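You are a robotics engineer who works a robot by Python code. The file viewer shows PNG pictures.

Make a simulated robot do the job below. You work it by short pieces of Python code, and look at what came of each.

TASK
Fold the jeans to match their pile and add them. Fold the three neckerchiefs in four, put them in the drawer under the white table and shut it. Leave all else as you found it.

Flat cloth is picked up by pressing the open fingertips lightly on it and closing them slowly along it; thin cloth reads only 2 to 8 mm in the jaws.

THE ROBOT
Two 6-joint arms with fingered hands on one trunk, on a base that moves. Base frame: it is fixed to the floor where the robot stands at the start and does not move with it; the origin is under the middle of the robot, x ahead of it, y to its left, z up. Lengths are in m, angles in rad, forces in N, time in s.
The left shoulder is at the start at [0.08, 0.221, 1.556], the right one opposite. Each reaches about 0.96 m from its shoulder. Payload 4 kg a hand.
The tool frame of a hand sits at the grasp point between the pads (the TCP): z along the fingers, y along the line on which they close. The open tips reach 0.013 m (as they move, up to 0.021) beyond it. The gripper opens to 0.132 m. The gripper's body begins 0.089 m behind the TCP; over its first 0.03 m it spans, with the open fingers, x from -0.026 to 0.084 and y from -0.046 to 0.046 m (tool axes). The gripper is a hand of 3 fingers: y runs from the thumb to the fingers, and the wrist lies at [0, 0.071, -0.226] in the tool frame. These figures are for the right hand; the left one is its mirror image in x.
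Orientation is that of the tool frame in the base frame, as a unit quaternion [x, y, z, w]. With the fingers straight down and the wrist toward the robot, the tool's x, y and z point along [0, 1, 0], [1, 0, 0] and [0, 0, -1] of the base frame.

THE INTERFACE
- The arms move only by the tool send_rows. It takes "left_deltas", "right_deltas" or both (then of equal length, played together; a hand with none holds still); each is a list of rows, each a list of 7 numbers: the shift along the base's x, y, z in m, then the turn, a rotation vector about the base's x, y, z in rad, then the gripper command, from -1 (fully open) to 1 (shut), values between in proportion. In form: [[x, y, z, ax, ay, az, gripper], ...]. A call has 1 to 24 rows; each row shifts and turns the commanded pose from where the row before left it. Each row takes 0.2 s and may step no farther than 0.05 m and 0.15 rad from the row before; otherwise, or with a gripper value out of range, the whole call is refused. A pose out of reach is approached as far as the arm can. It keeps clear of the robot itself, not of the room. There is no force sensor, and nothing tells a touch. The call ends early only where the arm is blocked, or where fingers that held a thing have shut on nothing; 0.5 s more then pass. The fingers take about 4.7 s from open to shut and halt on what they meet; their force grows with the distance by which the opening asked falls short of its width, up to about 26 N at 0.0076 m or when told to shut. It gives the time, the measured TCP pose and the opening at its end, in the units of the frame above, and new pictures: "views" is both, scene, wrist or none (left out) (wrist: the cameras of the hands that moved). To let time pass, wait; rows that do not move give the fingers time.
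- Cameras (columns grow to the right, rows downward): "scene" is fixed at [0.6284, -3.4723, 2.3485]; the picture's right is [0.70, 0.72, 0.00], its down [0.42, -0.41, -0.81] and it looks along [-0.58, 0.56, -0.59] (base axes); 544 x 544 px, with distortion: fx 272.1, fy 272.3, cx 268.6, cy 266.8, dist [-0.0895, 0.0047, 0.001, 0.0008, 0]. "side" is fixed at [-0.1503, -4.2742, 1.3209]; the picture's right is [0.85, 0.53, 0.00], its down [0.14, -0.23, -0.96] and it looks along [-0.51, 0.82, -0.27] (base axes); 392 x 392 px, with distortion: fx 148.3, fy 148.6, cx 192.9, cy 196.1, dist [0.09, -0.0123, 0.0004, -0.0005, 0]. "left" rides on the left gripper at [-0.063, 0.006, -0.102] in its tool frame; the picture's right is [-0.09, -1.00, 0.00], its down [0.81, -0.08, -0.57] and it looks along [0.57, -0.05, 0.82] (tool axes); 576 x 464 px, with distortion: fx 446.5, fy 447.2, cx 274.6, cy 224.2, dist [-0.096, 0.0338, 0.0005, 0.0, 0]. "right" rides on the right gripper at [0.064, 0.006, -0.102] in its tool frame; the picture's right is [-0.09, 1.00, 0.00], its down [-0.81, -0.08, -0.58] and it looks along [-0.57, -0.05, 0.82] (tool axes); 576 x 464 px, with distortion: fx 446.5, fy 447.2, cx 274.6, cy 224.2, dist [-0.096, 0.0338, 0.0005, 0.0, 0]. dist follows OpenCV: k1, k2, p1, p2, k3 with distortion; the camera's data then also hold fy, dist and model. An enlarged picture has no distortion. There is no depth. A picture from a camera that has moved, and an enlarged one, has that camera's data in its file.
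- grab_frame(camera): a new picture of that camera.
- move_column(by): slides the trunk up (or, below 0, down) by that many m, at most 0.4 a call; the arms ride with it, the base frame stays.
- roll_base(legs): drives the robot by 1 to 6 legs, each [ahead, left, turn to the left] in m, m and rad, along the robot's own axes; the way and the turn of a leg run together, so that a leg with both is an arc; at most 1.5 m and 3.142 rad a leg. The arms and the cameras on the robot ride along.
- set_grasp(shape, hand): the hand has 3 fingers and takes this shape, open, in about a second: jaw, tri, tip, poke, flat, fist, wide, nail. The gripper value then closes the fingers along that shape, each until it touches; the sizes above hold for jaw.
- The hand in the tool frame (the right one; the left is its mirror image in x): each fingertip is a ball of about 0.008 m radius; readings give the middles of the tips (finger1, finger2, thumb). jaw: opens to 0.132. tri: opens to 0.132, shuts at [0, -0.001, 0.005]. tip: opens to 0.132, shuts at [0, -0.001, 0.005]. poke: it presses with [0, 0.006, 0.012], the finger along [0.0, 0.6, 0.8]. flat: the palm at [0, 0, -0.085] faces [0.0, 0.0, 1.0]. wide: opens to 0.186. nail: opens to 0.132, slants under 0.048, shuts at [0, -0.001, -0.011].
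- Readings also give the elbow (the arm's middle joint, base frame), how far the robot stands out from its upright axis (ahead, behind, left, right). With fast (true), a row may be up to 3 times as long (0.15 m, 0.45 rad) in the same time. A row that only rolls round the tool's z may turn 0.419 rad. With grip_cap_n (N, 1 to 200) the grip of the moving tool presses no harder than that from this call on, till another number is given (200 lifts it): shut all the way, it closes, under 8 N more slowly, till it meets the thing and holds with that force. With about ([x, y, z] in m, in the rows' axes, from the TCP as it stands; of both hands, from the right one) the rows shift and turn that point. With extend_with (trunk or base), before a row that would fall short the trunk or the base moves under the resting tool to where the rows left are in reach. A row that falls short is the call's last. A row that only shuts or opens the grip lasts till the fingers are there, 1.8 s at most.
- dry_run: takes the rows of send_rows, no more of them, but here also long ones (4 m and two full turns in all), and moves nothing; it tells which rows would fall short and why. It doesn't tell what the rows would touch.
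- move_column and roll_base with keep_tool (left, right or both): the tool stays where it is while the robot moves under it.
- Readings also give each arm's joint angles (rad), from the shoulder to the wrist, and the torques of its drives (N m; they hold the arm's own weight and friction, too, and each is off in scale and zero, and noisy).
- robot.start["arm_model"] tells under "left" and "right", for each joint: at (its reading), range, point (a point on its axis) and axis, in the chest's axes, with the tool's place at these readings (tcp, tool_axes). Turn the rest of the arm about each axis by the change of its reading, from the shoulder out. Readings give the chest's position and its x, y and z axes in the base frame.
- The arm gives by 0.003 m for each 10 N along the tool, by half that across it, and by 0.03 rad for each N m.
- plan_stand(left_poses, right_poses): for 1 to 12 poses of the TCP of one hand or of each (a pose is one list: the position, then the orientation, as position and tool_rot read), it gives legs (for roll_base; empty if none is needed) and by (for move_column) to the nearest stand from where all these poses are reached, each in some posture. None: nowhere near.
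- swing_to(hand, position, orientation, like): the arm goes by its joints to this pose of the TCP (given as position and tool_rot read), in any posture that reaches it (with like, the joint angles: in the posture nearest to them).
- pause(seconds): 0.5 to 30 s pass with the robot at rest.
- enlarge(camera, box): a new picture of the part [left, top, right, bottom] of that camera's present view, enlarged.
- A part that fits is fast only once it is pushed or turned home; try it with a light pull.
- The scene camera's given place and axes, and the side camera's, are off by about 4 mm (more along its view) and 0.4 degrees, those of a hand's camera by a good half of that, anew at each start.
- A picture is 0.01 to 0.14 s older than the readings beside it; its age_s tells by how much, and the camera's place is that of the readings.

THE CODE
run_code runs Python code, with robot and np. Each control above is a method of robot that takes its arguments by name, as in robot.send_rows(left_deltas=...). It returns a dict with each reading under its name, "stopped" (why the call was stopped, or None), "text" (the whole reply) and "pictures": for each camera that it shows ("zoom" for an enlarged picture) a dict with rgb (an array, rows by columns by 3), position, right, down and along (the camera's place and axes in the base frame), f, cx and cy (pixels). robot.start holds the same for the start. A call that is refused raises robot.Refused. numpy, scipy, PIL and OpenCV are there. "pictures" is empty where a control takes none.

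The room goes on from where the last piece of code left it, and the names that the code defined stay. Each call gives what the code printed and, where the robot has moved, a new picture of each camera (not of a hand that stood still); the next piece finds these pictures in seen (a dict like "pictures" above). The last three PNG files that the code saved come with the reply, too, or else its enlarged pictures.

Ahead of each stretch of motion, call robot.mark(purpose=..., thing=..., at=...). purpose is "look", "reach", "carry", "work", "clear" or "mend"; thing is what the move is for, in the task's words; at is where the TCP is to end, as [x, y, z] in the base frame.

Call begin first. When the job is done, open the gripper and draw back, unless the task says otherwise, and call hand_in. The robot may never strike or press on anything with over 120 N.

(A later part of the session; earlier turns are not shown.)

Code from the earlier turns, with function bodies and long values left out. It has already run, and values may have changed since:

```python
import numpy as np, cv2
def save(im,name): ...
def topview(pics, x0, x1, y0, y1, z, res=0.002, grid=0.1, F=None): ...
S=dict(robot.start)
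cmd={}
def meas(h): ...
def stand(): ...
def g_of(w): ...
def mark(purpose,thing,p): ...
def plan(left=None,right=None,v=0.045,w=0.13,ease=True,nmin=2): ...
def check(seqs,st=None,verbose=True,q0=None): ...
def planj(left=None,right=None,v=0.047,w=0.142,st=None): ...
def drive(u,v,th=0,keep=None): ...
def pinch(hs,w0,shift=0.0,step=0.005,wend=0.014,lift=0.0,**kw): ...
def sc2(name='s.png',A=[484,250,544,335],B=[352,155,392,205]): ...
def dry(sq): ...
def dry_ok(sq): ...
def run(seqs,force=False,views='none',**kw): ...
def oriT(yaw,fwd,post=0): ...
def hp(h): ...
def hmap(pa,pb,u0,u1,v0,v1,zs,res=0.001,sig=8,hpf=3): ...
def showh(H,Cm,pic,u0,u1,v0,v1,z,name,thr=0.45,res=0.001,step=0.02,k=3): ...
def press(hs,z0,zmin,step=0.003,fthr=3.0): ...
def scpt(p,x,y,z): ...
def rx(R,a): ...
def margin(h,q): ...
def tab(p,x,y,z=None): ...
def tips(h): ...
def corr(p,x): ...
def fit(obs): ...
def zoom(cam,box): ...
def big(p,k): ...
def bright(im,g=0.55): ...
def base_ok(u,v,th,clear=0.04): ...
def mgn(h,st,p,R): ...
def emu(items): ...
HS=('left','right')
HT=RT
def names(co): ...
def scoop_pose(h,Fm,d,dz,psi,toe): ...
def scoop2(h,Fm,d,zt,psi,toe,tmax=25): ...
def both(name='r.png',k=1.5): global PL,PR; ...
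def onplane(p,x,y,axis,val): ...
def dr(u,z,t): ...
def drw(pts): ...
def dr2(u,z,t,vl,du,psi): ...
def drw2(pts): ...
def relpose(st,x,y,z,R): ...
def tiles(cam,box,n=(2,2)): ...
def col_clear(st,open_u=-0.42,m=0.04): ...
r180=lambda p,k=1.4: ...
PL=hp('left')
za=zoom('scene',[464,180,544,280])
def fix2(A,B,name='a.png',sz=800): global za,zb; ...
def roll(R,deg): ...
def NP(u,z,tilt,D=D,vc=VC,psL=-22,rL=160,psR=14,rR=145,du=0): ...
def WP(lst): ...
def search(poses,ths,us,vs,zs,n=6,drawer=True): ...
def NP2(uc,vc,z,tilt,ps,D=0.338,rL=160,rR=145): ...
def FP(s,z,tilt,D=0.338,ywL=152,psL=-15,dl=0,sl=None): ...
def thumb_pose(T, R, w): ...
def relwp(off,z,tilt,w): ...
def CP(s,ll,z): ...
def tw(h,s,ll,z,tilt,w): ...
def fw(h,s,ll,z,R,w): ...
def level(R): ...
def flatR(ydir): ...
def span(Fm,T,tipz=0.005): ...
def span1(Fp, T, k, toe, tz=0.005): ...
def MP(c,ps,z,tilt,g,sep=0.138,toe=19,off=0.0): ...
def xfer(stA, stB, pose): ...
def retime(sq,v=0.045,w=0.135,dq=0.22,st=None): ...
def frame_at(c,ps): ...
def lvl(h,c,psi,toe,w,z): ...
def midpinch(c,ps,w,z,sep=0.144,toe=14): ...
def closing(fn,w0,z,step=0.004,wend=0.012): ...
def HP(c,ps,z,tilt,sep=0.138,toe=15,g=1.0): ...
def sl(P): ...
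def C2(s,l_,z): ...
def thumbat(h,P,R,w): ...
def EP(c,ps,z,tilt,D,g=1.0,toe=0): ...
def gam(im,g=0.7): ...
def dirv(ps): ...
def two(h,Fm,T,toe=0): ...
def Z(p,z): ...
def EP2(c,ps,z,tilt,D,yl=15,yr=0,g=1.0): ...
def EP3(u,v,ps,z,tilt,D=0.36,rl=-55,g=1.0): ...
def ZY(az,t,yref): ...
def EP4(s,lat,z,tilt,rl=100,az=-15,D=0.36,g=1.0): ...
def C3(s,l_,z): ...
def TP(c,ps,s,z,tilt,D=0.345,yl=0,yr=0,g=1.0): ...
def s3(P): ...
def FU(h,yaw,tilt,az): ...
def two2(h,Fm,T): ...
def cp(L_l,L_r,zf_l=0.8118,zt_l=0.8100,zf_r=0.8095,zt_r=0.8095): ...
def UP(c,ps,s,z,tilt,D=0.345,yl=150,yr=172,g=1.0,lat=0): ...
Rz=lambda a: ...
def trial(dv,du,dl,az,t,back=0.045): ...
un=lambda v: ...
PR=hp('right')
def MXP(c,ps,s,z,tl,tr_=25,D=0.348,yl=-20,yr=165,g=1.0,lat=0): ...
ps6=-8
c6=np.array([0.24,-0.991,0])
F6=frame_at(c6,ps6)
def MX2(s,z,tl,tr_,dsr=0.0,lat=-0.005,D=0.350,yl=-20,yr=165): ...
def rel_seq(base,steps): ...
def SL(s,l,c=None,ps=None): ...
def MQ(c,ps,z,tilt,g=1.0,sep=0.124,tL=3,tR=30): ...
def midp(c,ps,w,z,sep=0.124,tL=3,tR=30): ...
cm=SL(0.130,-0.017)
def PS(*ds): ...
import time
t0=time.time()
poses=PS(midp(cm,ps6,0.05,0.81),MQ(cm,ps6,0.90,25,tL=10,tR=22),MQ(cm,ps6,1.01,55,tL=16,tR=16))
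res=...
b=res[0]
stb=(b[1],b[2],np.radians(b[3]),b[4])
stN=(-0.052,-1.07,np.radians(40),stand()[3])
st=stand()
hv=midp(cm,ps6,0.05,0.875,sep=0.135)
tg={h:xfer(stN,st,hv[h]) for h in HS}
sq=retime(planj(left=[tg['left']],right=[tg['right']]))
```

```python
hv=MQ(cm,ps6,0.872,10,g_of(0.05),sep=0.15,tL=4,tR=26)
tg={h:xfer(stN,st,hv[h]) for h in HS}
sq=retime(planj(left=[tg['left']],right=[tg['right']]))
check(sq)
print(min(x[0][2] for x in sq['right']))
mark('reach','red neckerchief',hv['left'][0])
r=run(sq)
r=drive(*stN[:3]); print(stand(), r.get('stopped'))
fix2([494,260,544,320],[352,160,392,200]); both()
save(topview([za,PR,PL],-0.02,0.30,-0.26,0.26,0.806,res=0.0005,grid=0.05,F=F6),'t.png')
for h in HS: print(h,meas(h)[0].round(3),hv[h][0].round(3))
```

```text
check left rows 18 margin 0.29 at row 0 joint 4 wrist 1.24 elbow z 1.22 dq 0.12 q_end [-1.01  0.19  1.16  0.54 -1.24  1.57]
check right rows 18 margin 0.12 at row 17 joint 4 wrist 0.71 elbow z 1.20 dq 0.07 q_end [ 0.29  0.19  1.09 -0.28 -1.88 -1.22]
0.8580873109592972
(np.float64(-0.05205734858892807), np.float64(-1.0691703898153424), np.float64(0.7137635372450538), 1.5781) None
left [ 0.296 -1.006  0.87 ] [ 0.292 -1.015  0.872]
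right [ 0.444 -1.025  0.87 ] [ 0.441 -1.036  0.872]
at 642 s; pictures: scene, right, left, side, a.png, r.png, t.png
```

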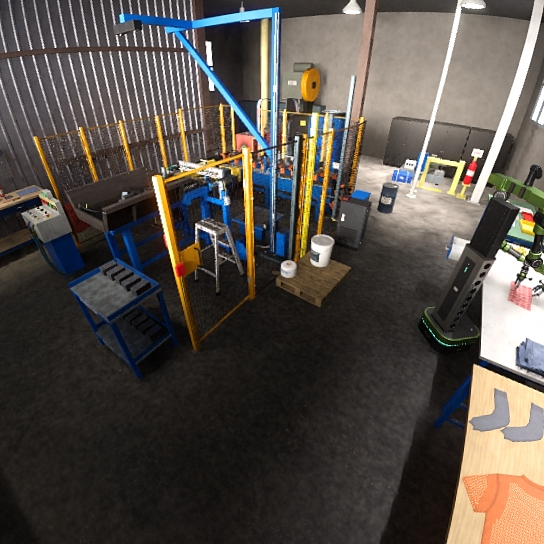

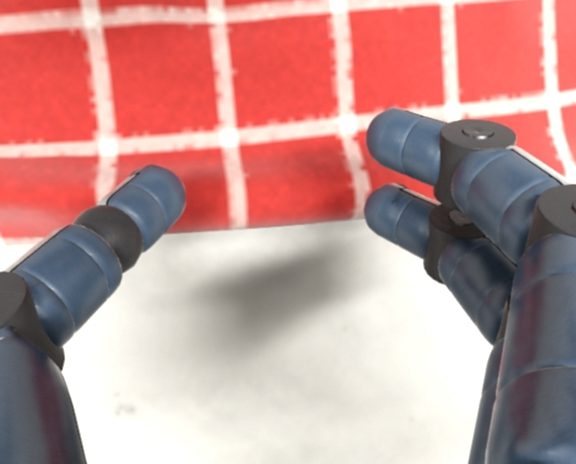

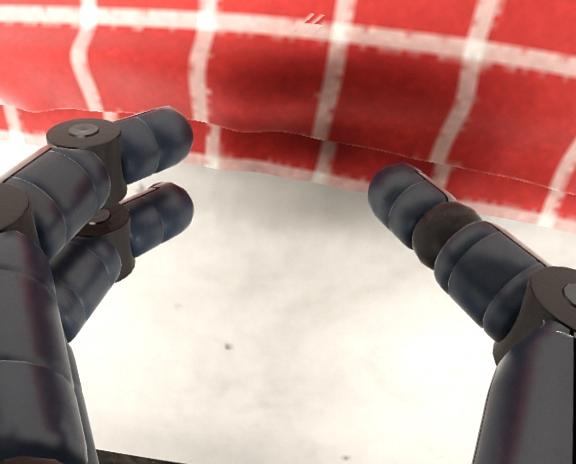

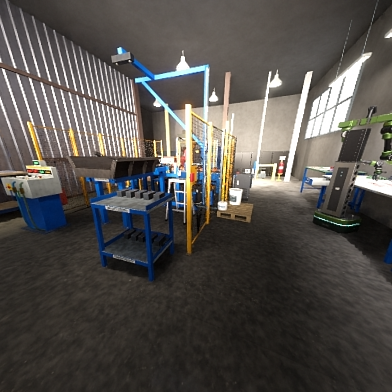

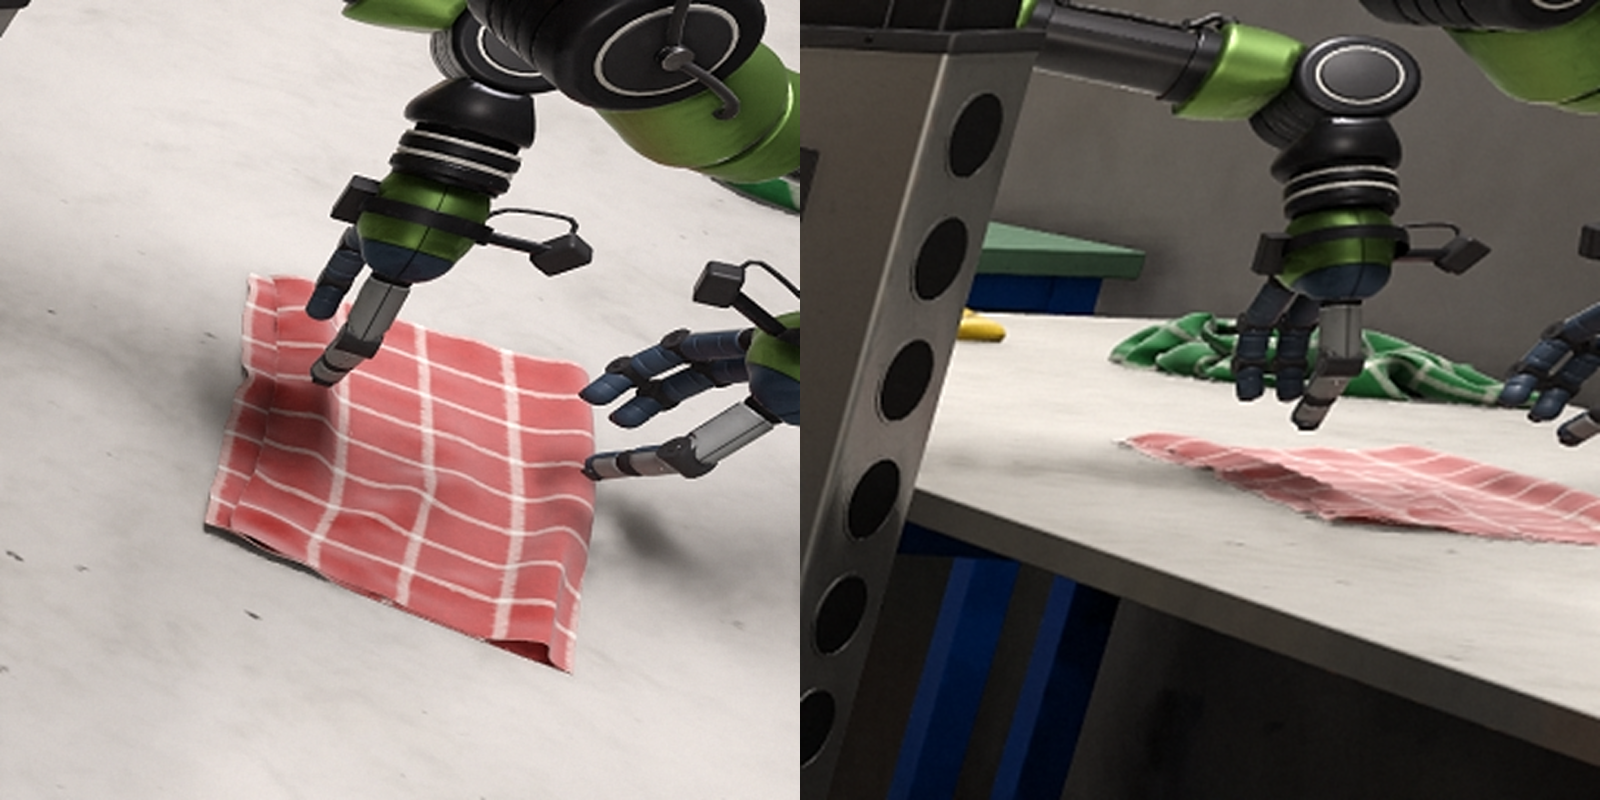

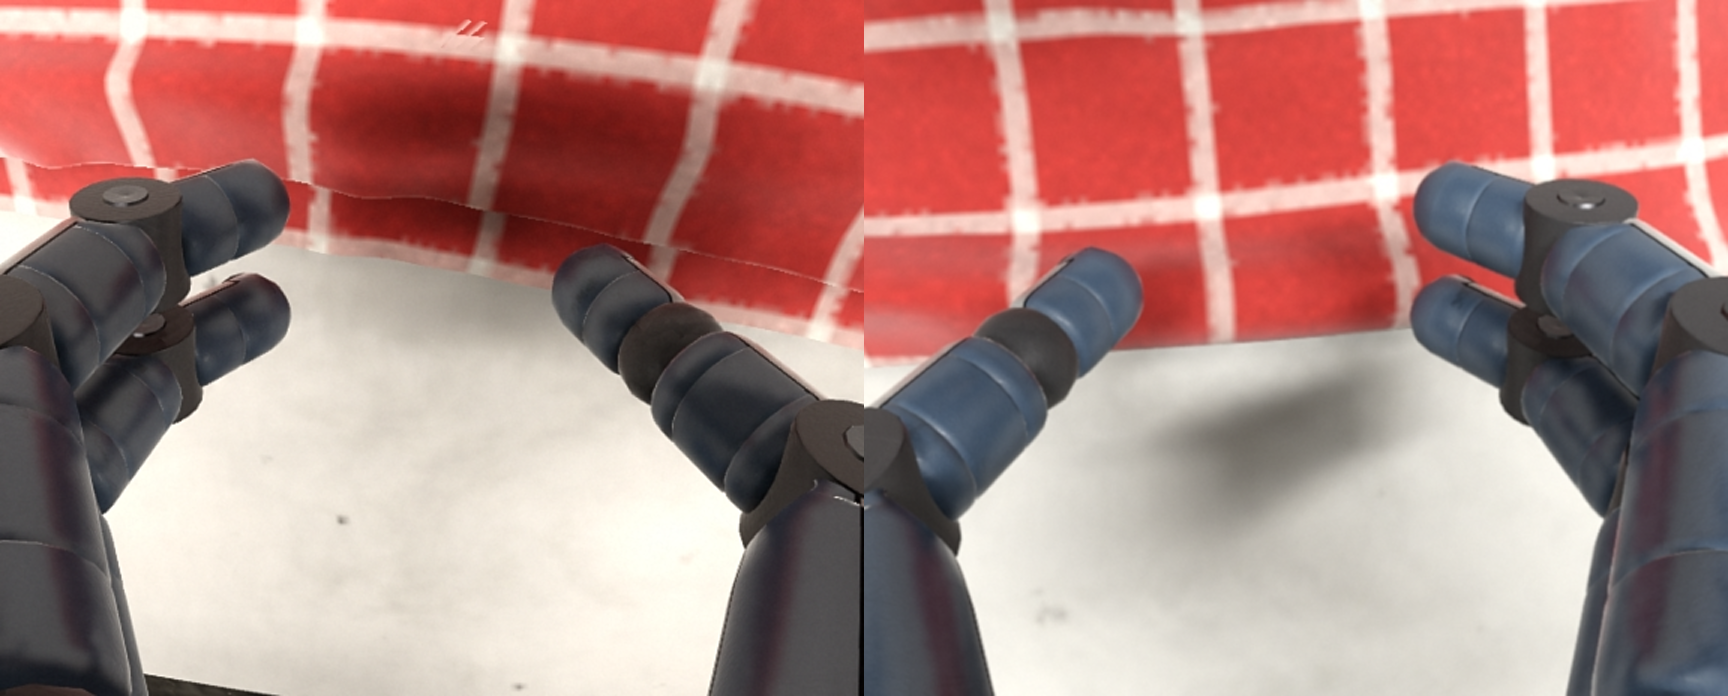

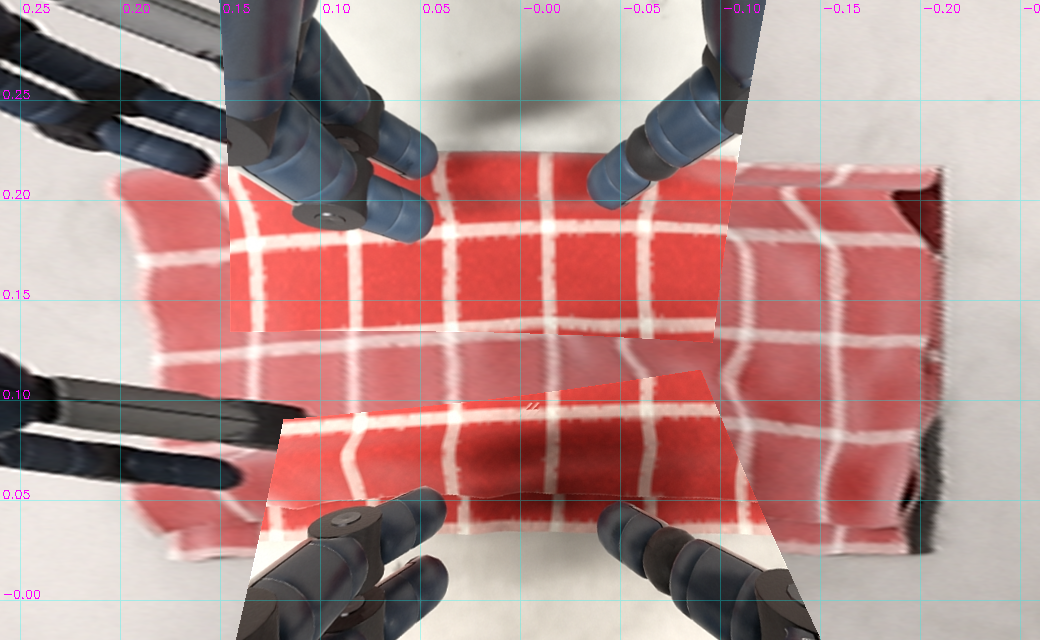

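```python
cm=SL(0.137,-0.015)
fn=lambda w,z: midp(cm,ps6,w,z,sep=0.122,tL=2,tR=30)
a=fn(0.05,0.828); b=fn(0.05,0.8102)
sq=plan(**WP([a,b]),v=[0.025,0.008]); 
cl=closing(fn,0.05,0.8102)
sq={h:sq[h]+cl[h] for h in HS}
check(sq)
mark('reach','red neckerchief',b['left'][0])
r=run(sq,grip_cap_n=15)
print(S['left_opening'] if 'left_opening' in S else [ (k,S[k]) for k in S if 'open' in k])
for h in HS: print(h,[t.round(4) for t in tips(h)])
fix2([494,260,544,320],[352,160,392,200]); both()
```

```text
check left rows 19 margin 0.25 at row 6 joint 2 wrist 1.07 elbow z 1.22 dq 0.22 q_end [-0.95  0.42  0.62  0.75 -1.07  1.27]
check right rows 19 margin 0.17 at row 0 joint 4 wrist 1.63 elbow z 1.22 dq 0.20 q_end [ 0.34  0.32  0.71 -0.22 -1.63 -1.25]
[]
left [array([ 0.3258, -1.0145,  0.8117]), array([ 0.3017, -1.0092,  0.8107]), array([ 0.3124, -1.0216,  0.8125])]
right [array([ 0.423, -1.03 ,  0.822]), array([ 0.4442, -1.0295,  0.8103]), array([ 0.4345, -1.0336,  0.8162])]
at 650 s; pictures: scene, right, left, side, a.png, r.png
```

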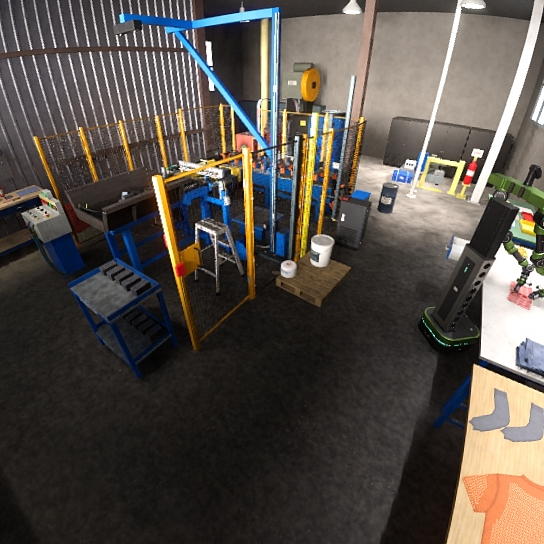

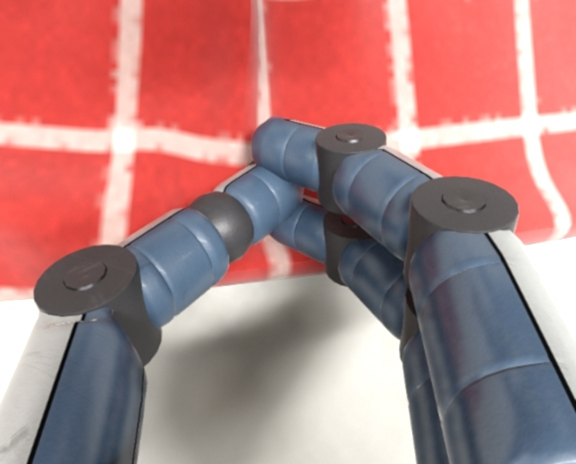

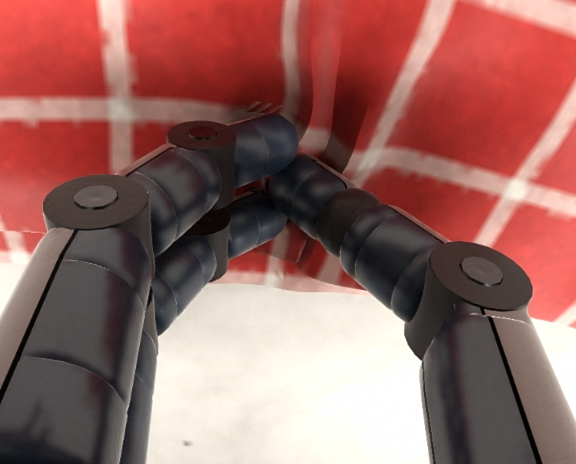

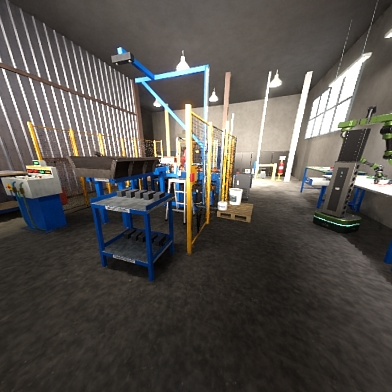

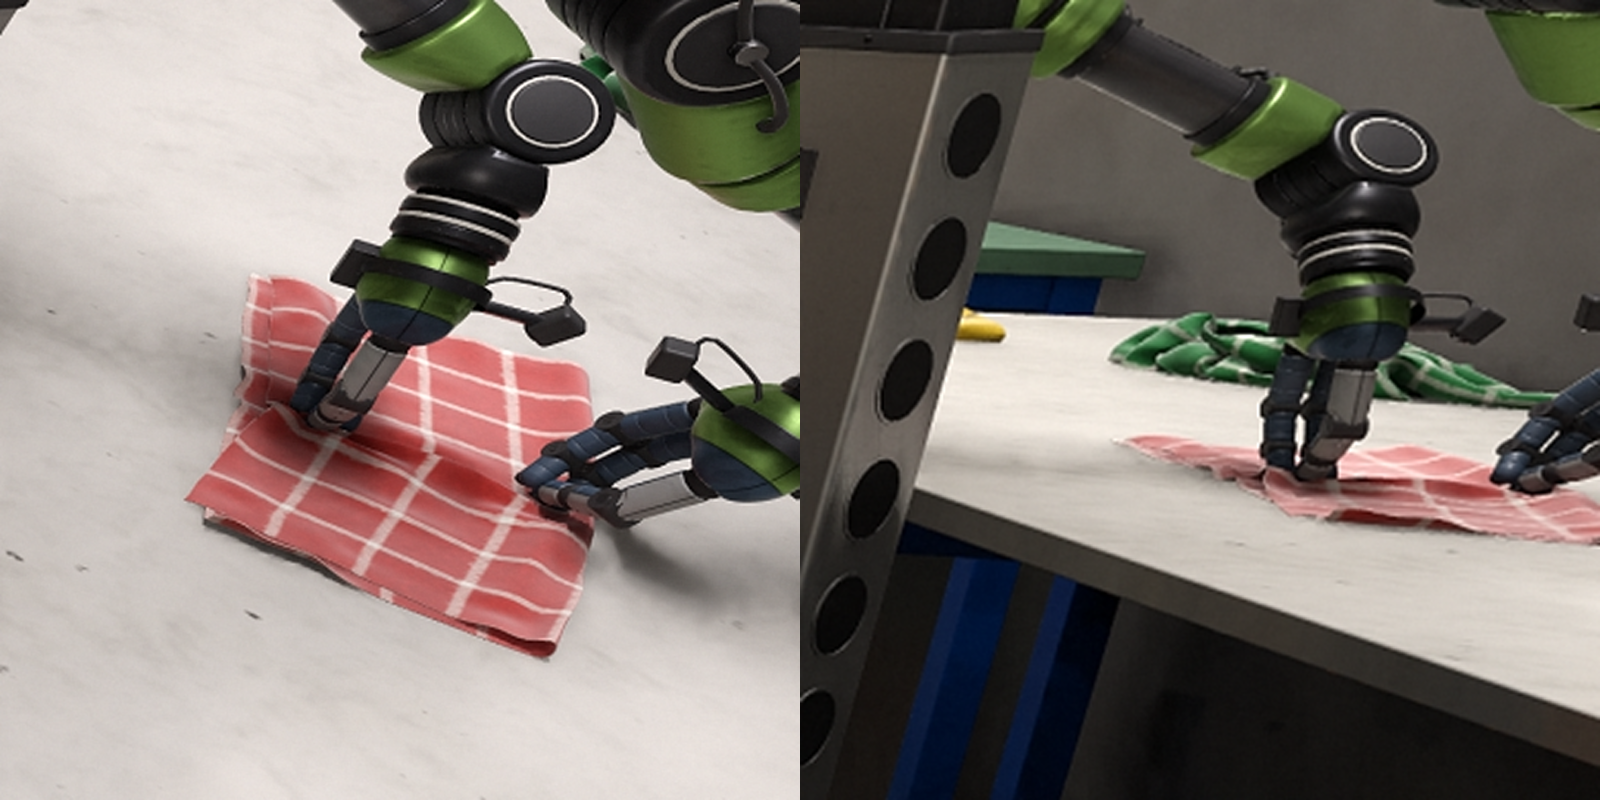

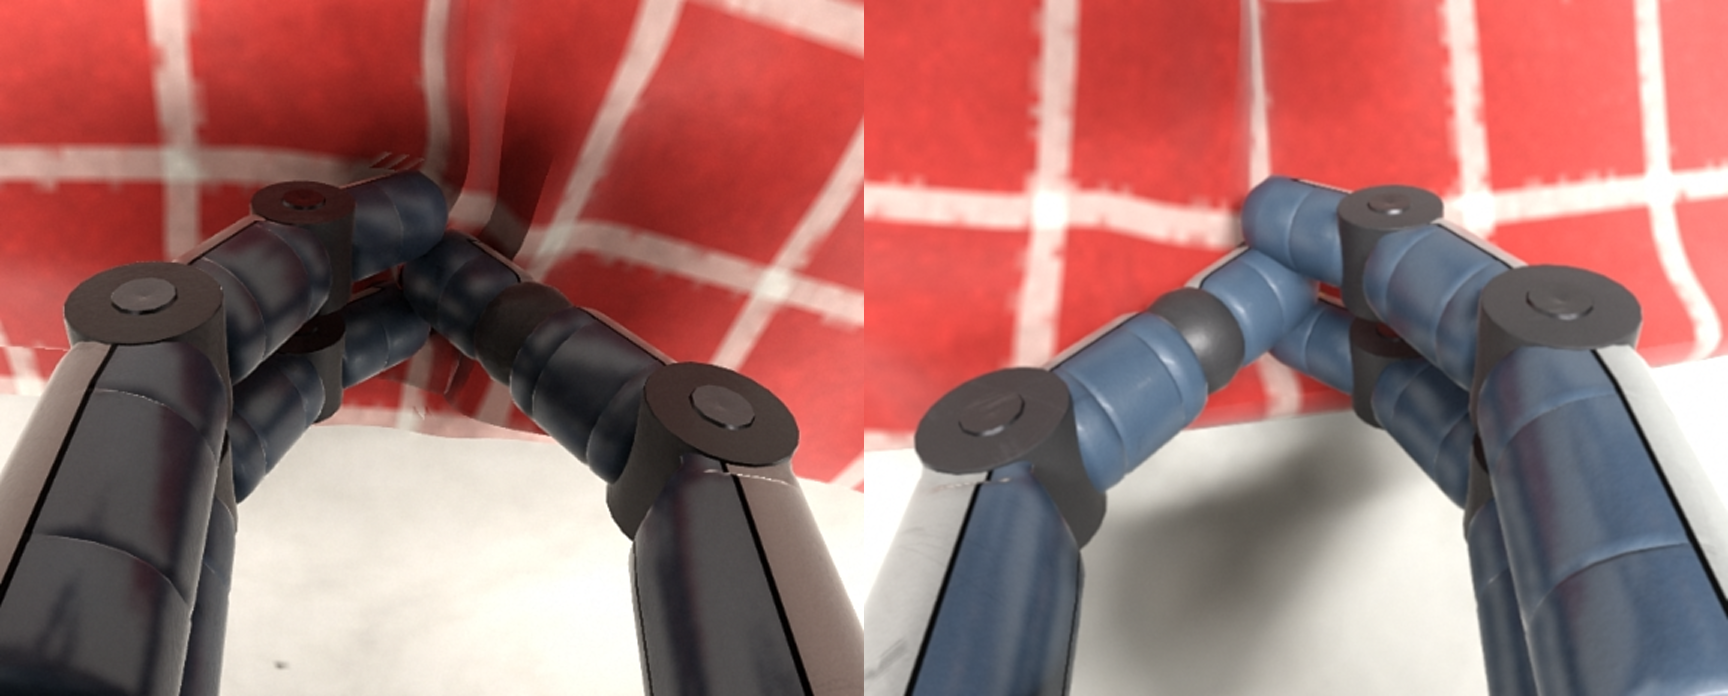

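```python
import linecache
za0=za
ws=[0.012,0.018,0.024,0.030,0.036,0.042,0.047,0.052,0.052]
rows=[fn(w,0.8104) for w in ws]
mark('mend','red neckerchief',rows[-1]['left'][0])
r=run(WP(rows),grip_cap_n=15)
for h in HS: print(h,S[h+'_grip_width'],np.round(tips(h),4).tolist(),(meas(h)[0]-cmd[h][0]).round(4))
fix2([494,260,544,320],[352,160,392,200]); both()
save(np.vstack([topview([za0],-0.02,0.26,-0.26,0.26,0.806,res=0.0005,grid=0.05,F=F6),topview([za],-0.02,0.26,-0.26,0.26,0.806,res=0.0005,grid=0.05,F=F6)]),'t.png')
```

```text
left 0.0539 [[0.3292, -0.9851, 0.8121], [0.3051, -0.9814, 0.8111], [0.3078, -1.0536, 0.8104]] [-0.0005 -0.0008  0.0004]
right 0.0347 [[0.4259, -1.0147, 0.8233], [0.4463, -1.0163, 0.8119], [0.4314, -1.057, 0.8141]] [-0.0009 -0.0005  0.0007]
at 655 s; pictures: scene, right, left, side, a.png, r.png, t.png
```

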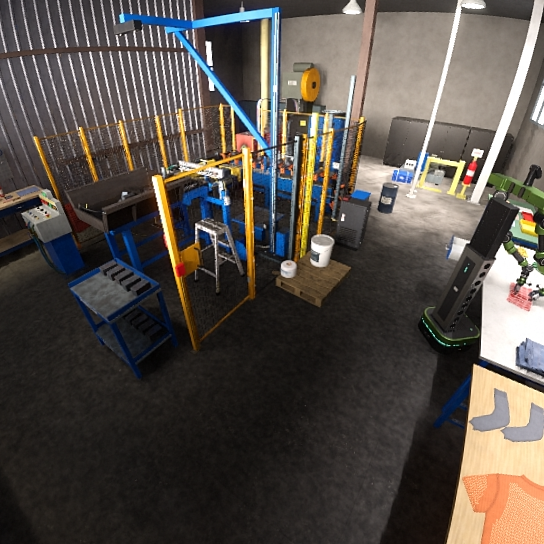

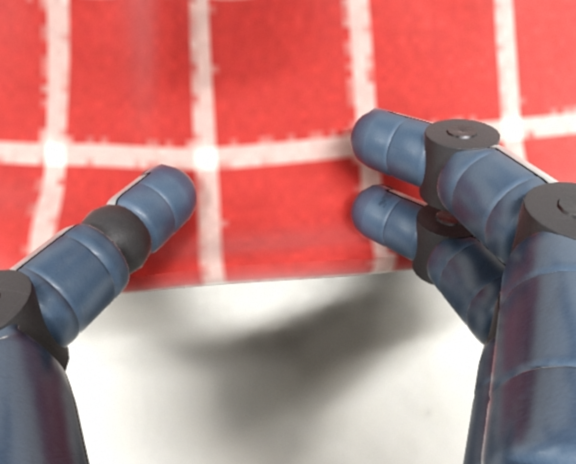

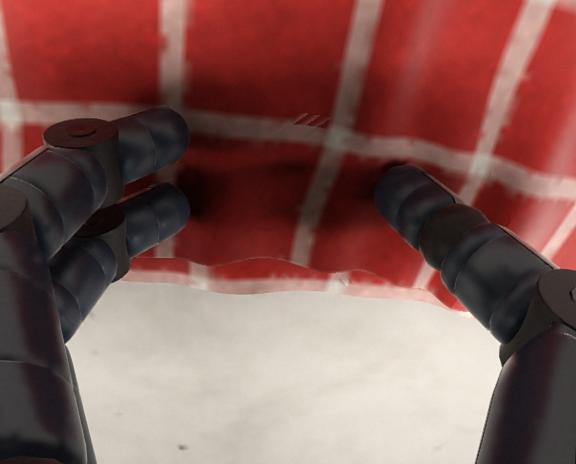

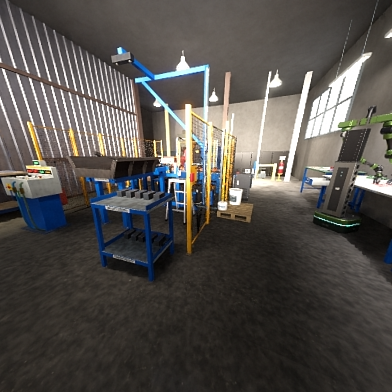

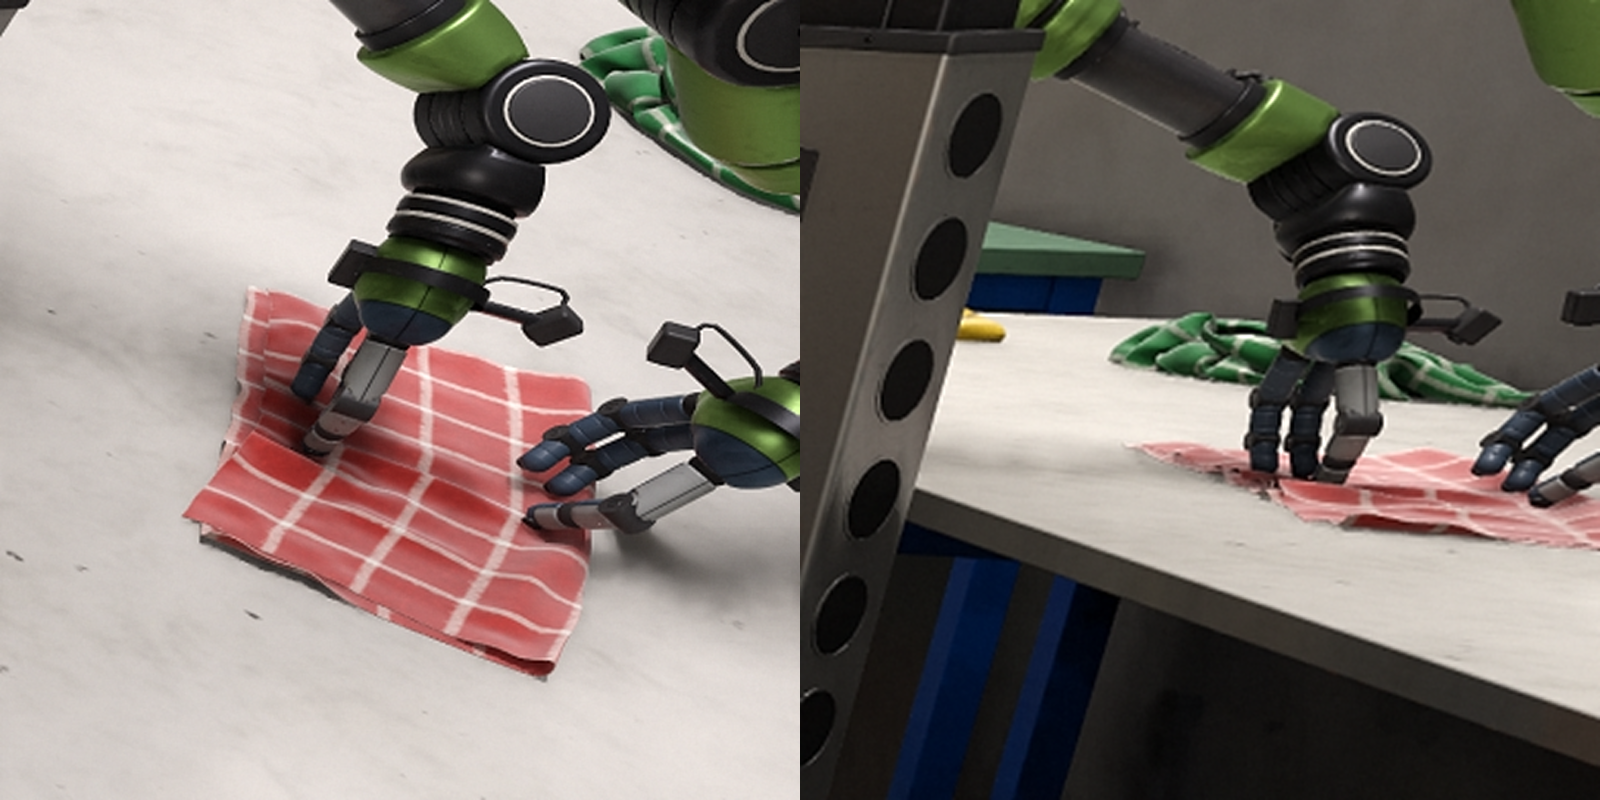

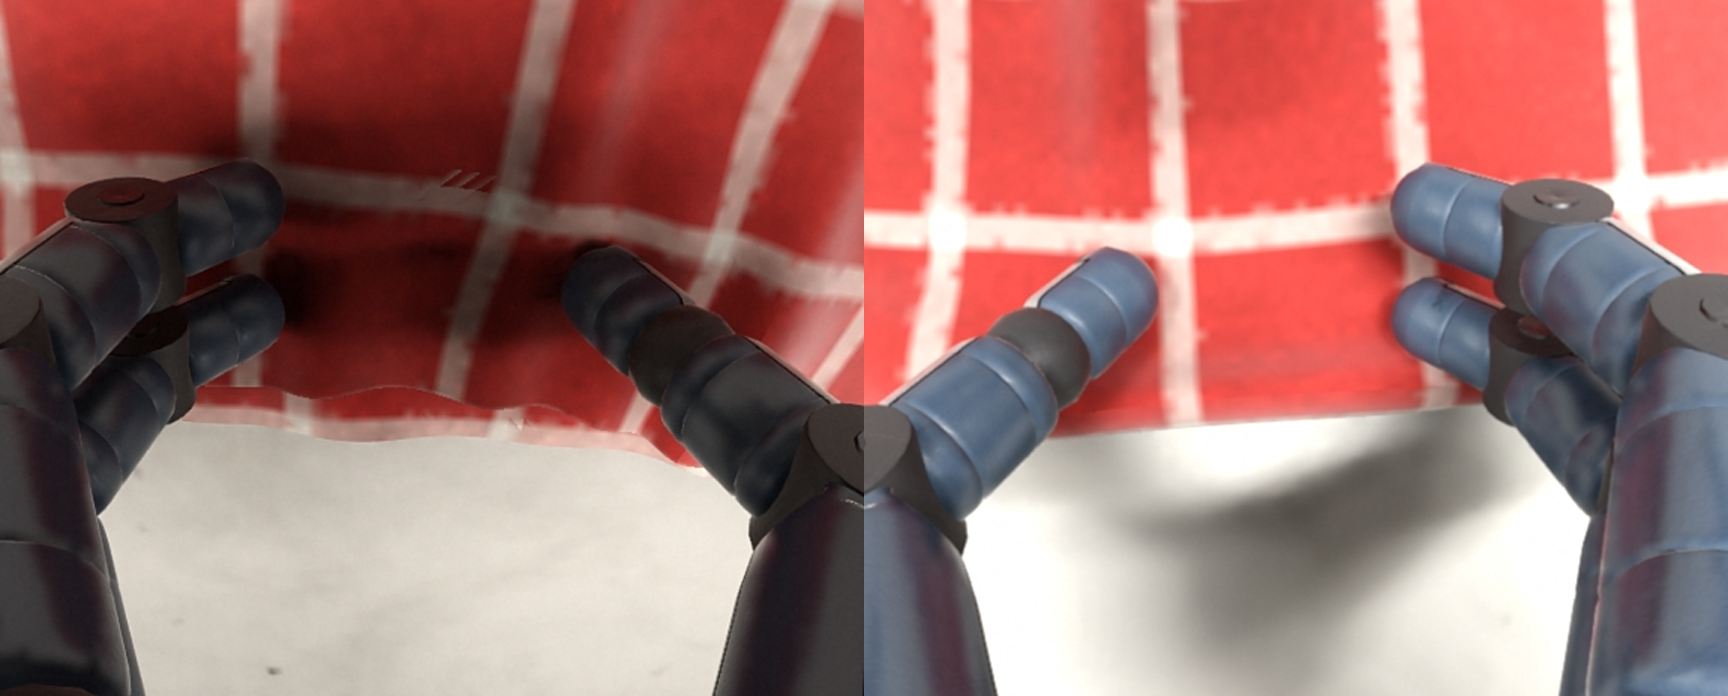

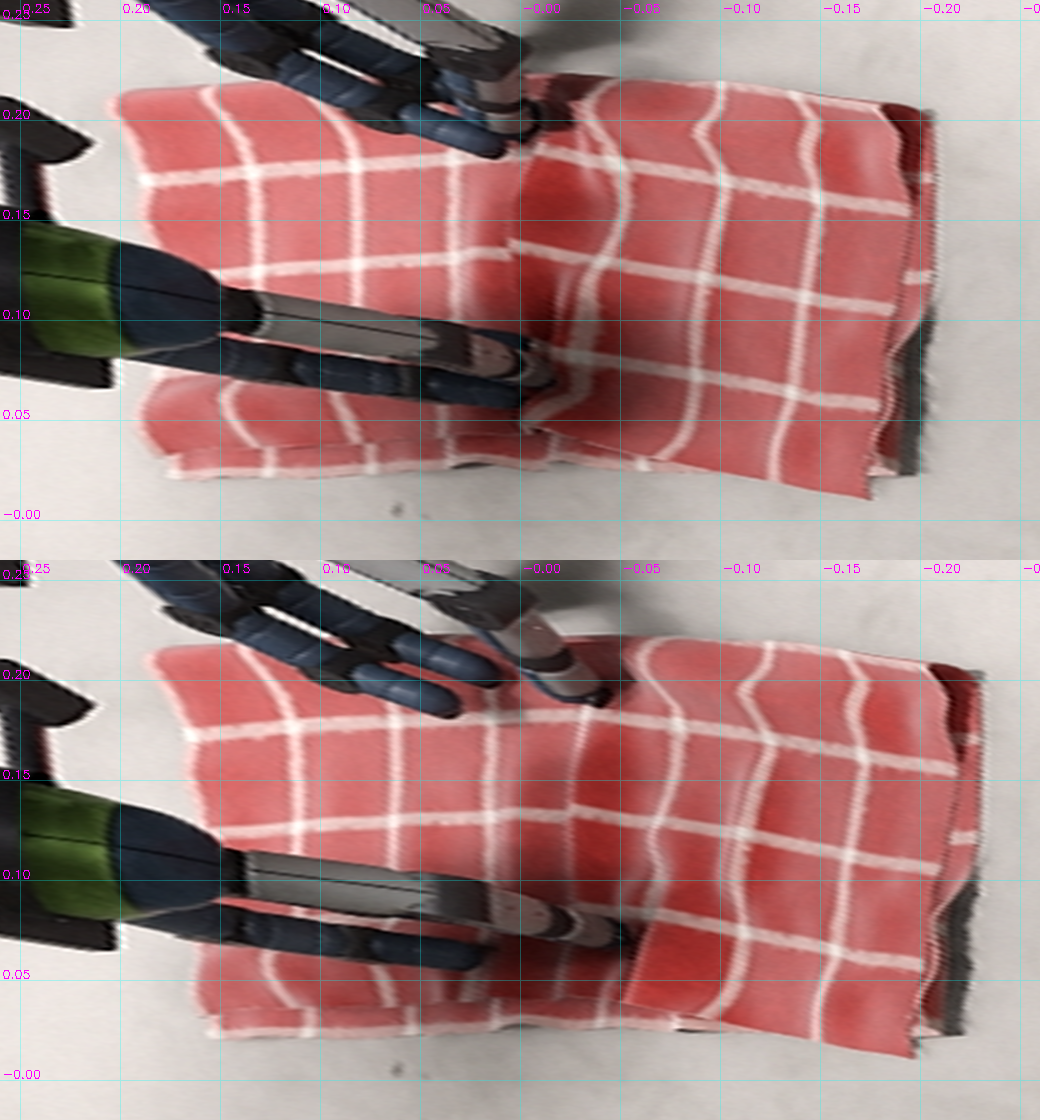

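```python
im=topview([za,PR,PL],-0.0,0.26,-0.16,0.10,0.805,res=0.0003,grid=0.02,F=F6)
save(np.clip((im/255.)**0.7*255,0,255).astype(np.uint8),'t.png')
def sl6(P): return np.round([(np.array(P)[:2]-np.array(c6)[:2])@dirv(ps6)[:2],(np.array(P)[:2]-np.array(c6)[:2])@dirv(ps6+90)[:2]],4)
for h in HS: print(h,[sl6(t) for t in tips(h)])
```

```text
left [array([0.0875, 0.0183]), array([0.0631, 0.0185]), array([ 0.0758, -0.0525])]
right [array([0.1874, 0.0024]), array([0.2078, 0.0037]), array([ 0.1987, -0.0387])]
at 655 s; pictures: t.png
```

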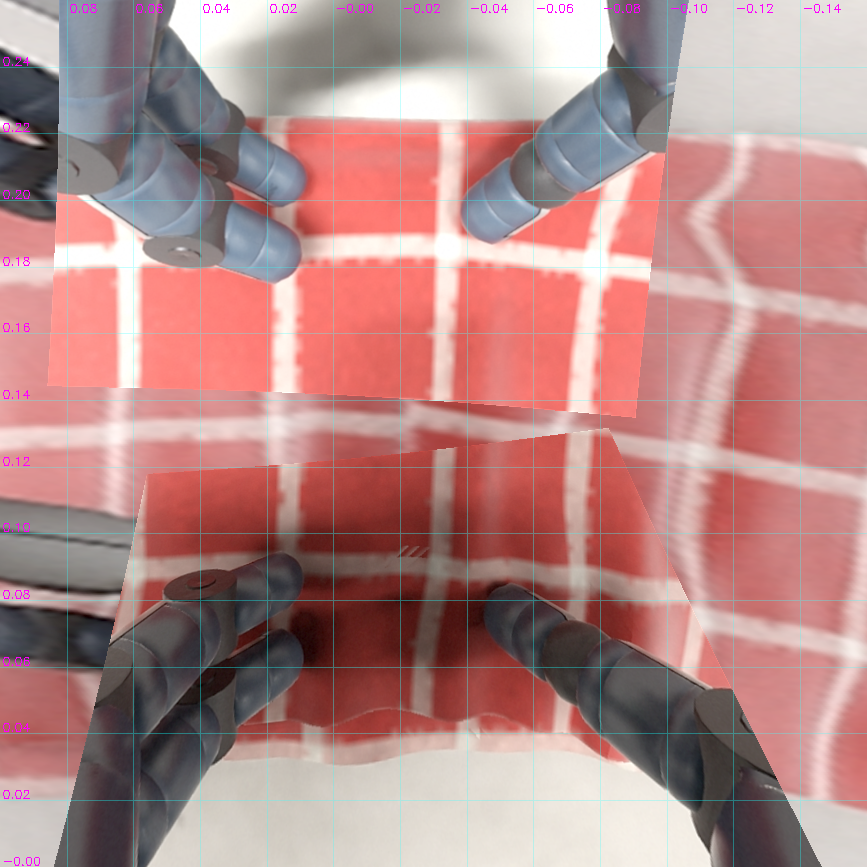

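```python
up=fn(0.048,0.821)
cm=SL(0.136,-0.0345)
fn=lambda w,z: midp(cm,ps6,w,z,sep=0.122,tL=1,tR=28)
a=fn(0.048,0.821); b=fn(0.048,0.8082)
sq=plan(**WP([up,a,b]),v=[0.008,0.012,0.006])
mark('mend','red neckerchief',b['left'][0])
r=run(sq,grip_cap_n=20)
for h in HS: print(h,S[h+'_grip_width'],np.round(tips(h),4).tolist(),(meas(h)[0]-cmd[h][0]).round(4))
rows=[fn(w,0.8082) for w in (0.044,0.040,0.036,0.032,0.028)]
r=run(WP(rows),grip_cap_n=20)
for h in HS: print(h,S[h+'_grip_width'],np.round(tips(h),4).tolist(),(meas(h)[0]-cmd[h][0]).round(4))
fix2([494,260,544,320],[352,160,392,200]); both()
```

```text
STOPPED: stopped in row 4 (right hand): the held thing left the tool; the commanded pose is now the measured one
clock: 656.3
left_position: [0.9966, -0.6387, 0.826]
left_tool_rot: [-0.031, 0.999, 0.012, 0.01]
left_grip_width: 0.0475
left_shape: jaw
left_fingertips: [[-0.0127, 0.0315, 0.0047], [0.0118, 0.0314, 0.0047], [0.0004, -0.0331, 0.004]]
left_joint angles: [-0.972, 0.375, 0.0, 0.726, 0.757, -1.121, 1.33]
left_joint torques: [-0.1, 14.15, -0.32, 6.76, 0.3, -0.21, 0.0]
left_elbow: [0.698, -0.558, 1.243]
right_position: [1.1207, -0.6319, 0.8284]
right_tool_rot: [-0.044, 0.967, 0.043, -0.249]
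right_grip_width: 0.0479
right_shape: jaw
right_fingertips: [[0.0127, 0.0323, 0.005], [-0.0117, 0.0318, 0.0055], [-0.0004, -0.0328, 0.0044]]
right_joint angles: [0.309, 0.272, 0.0, 0.813, -0.309, -1.766, -1.187]
right_joint torques: [0.09, 11.51, -0.22, 4.95, -0.1, -0.74, -0.07]
right_elbow: [0.989, -0.739, 1.227]
left joints allow a turn about the tool's z of: [0.349, -1.222]
right joints allow a turn about the tool's z of: [0.524, -1.745]
trunk travel left (down, up): [-0.831, 0.009]
robot x, y, heading: [0.6496, -0.7481, 0.915]
stands out: [0.54, 0.29, 0.32, 0.41]
chest position: [0.6562, -0.7453, 1.5781]
chest axes: [[0.6087, 0.7934, -0.0021], [-0.7934, 0.6087, 0.0016], [0.0025, 0.0007, 1.0]]
stopped in row 4 (right hand): the held thing left the tool; the commanded pose is now the measured one
Traceback (most recent call last):
  File "code282", line 7, in <module>
    r=run(sq,grip_cap_n=20)
  File "code30", line 21, in run
    print(r['text']); sync(list(seqs)); raise RuntimeError('stopped')
                                        ^^^^^^^^^^^^^^^^^^^^^^^^^^^^^
RuntimeError: stopped
at 656 s; pictures: scene, right, left, side
```

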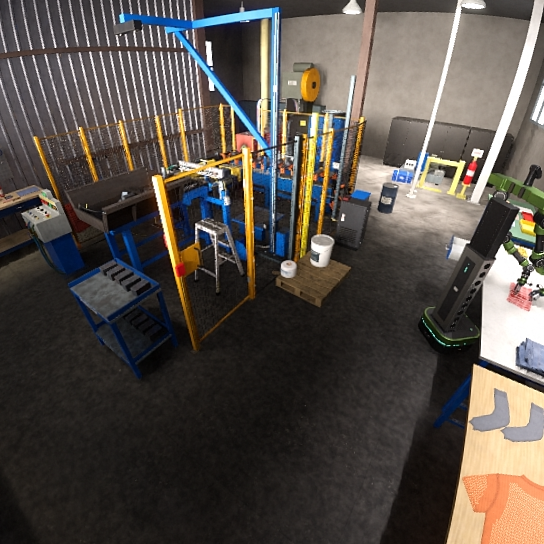

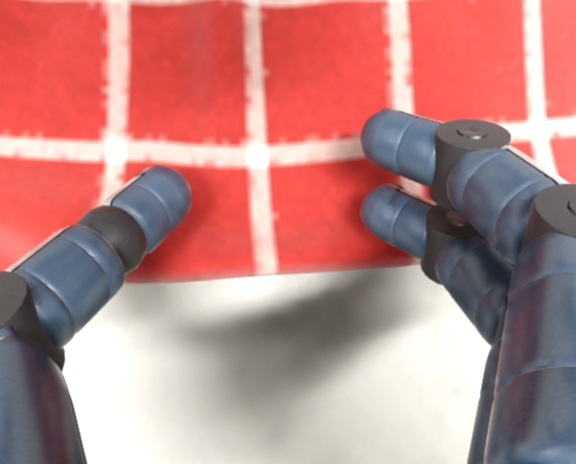

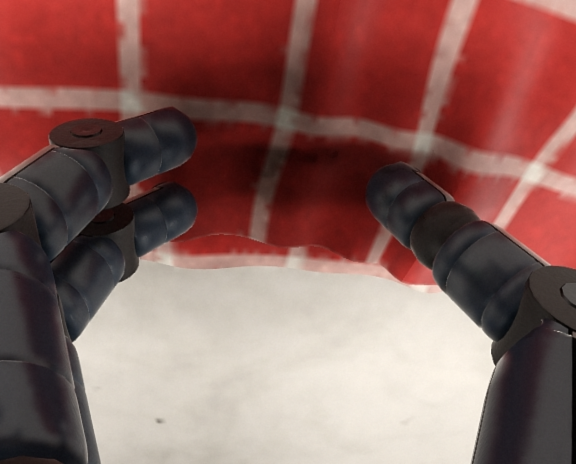

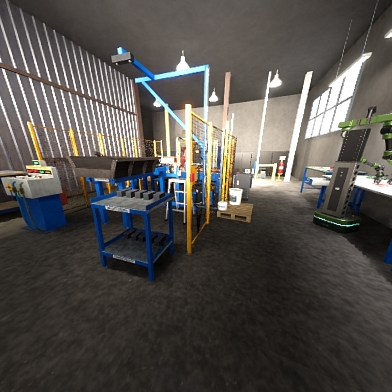

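```python
a=fn(0.048,0.816); b=fn(0.048,0.8082)
sq=plan(**WP([a,b]),v=[0.008,0.005])
r=run(sq,grip_cap_n=20)
for h in HS: print(h,S[h+'_grip_width'],np.round(tips(h),4).tolist(),(meas(h)[0]-cmd[h][0]).round(4))
rows=[fn(w,0.8082) for w in (0.044,0.040,0.036,0.032,0.028)]
r=run(WP(rows),grip_cap_n=20)
for h in HS: print(h,S[h+'_grip_width'],np.round(tips(h),4).tolist(),(meas(h)[0]-cmd[h][0]).round(4))
fix2([494,260,544,320],[352,160,392,200]); both()
```

```text
left 0.0478 [[0.3263, -1.0071, 0.8115], [0.302, -1.0037, 0.8109], [0.3042, -1.0692, 0.8109]] [-0.0002 -0.0008  0.0026]
right 0.0478 [[0.4229, -1.0201, 0.8227], [0.444, -1.0223, 0.8108], [0.4256, -1.0844, 0.8119]] [-0.0003 -0.0003  0.0031]
left 0.0281 [[0.3249, -1.0154, 0.811], [0.3003, -1.0126, 0.8098], [0.3069, -1.0563, 0.8107]] [ 0.0003 -0.0002  0.002 ]
right 0.0262 [[0.4226, -1.0304, 0.822], [0.4449, -1.0315, 0.8094], [0.4291, -1.0705, 0.8116]] [0.0002 0.0006 0.0021]
at 660 s; pictures: scene, right, left, side, a.png, r.png
```

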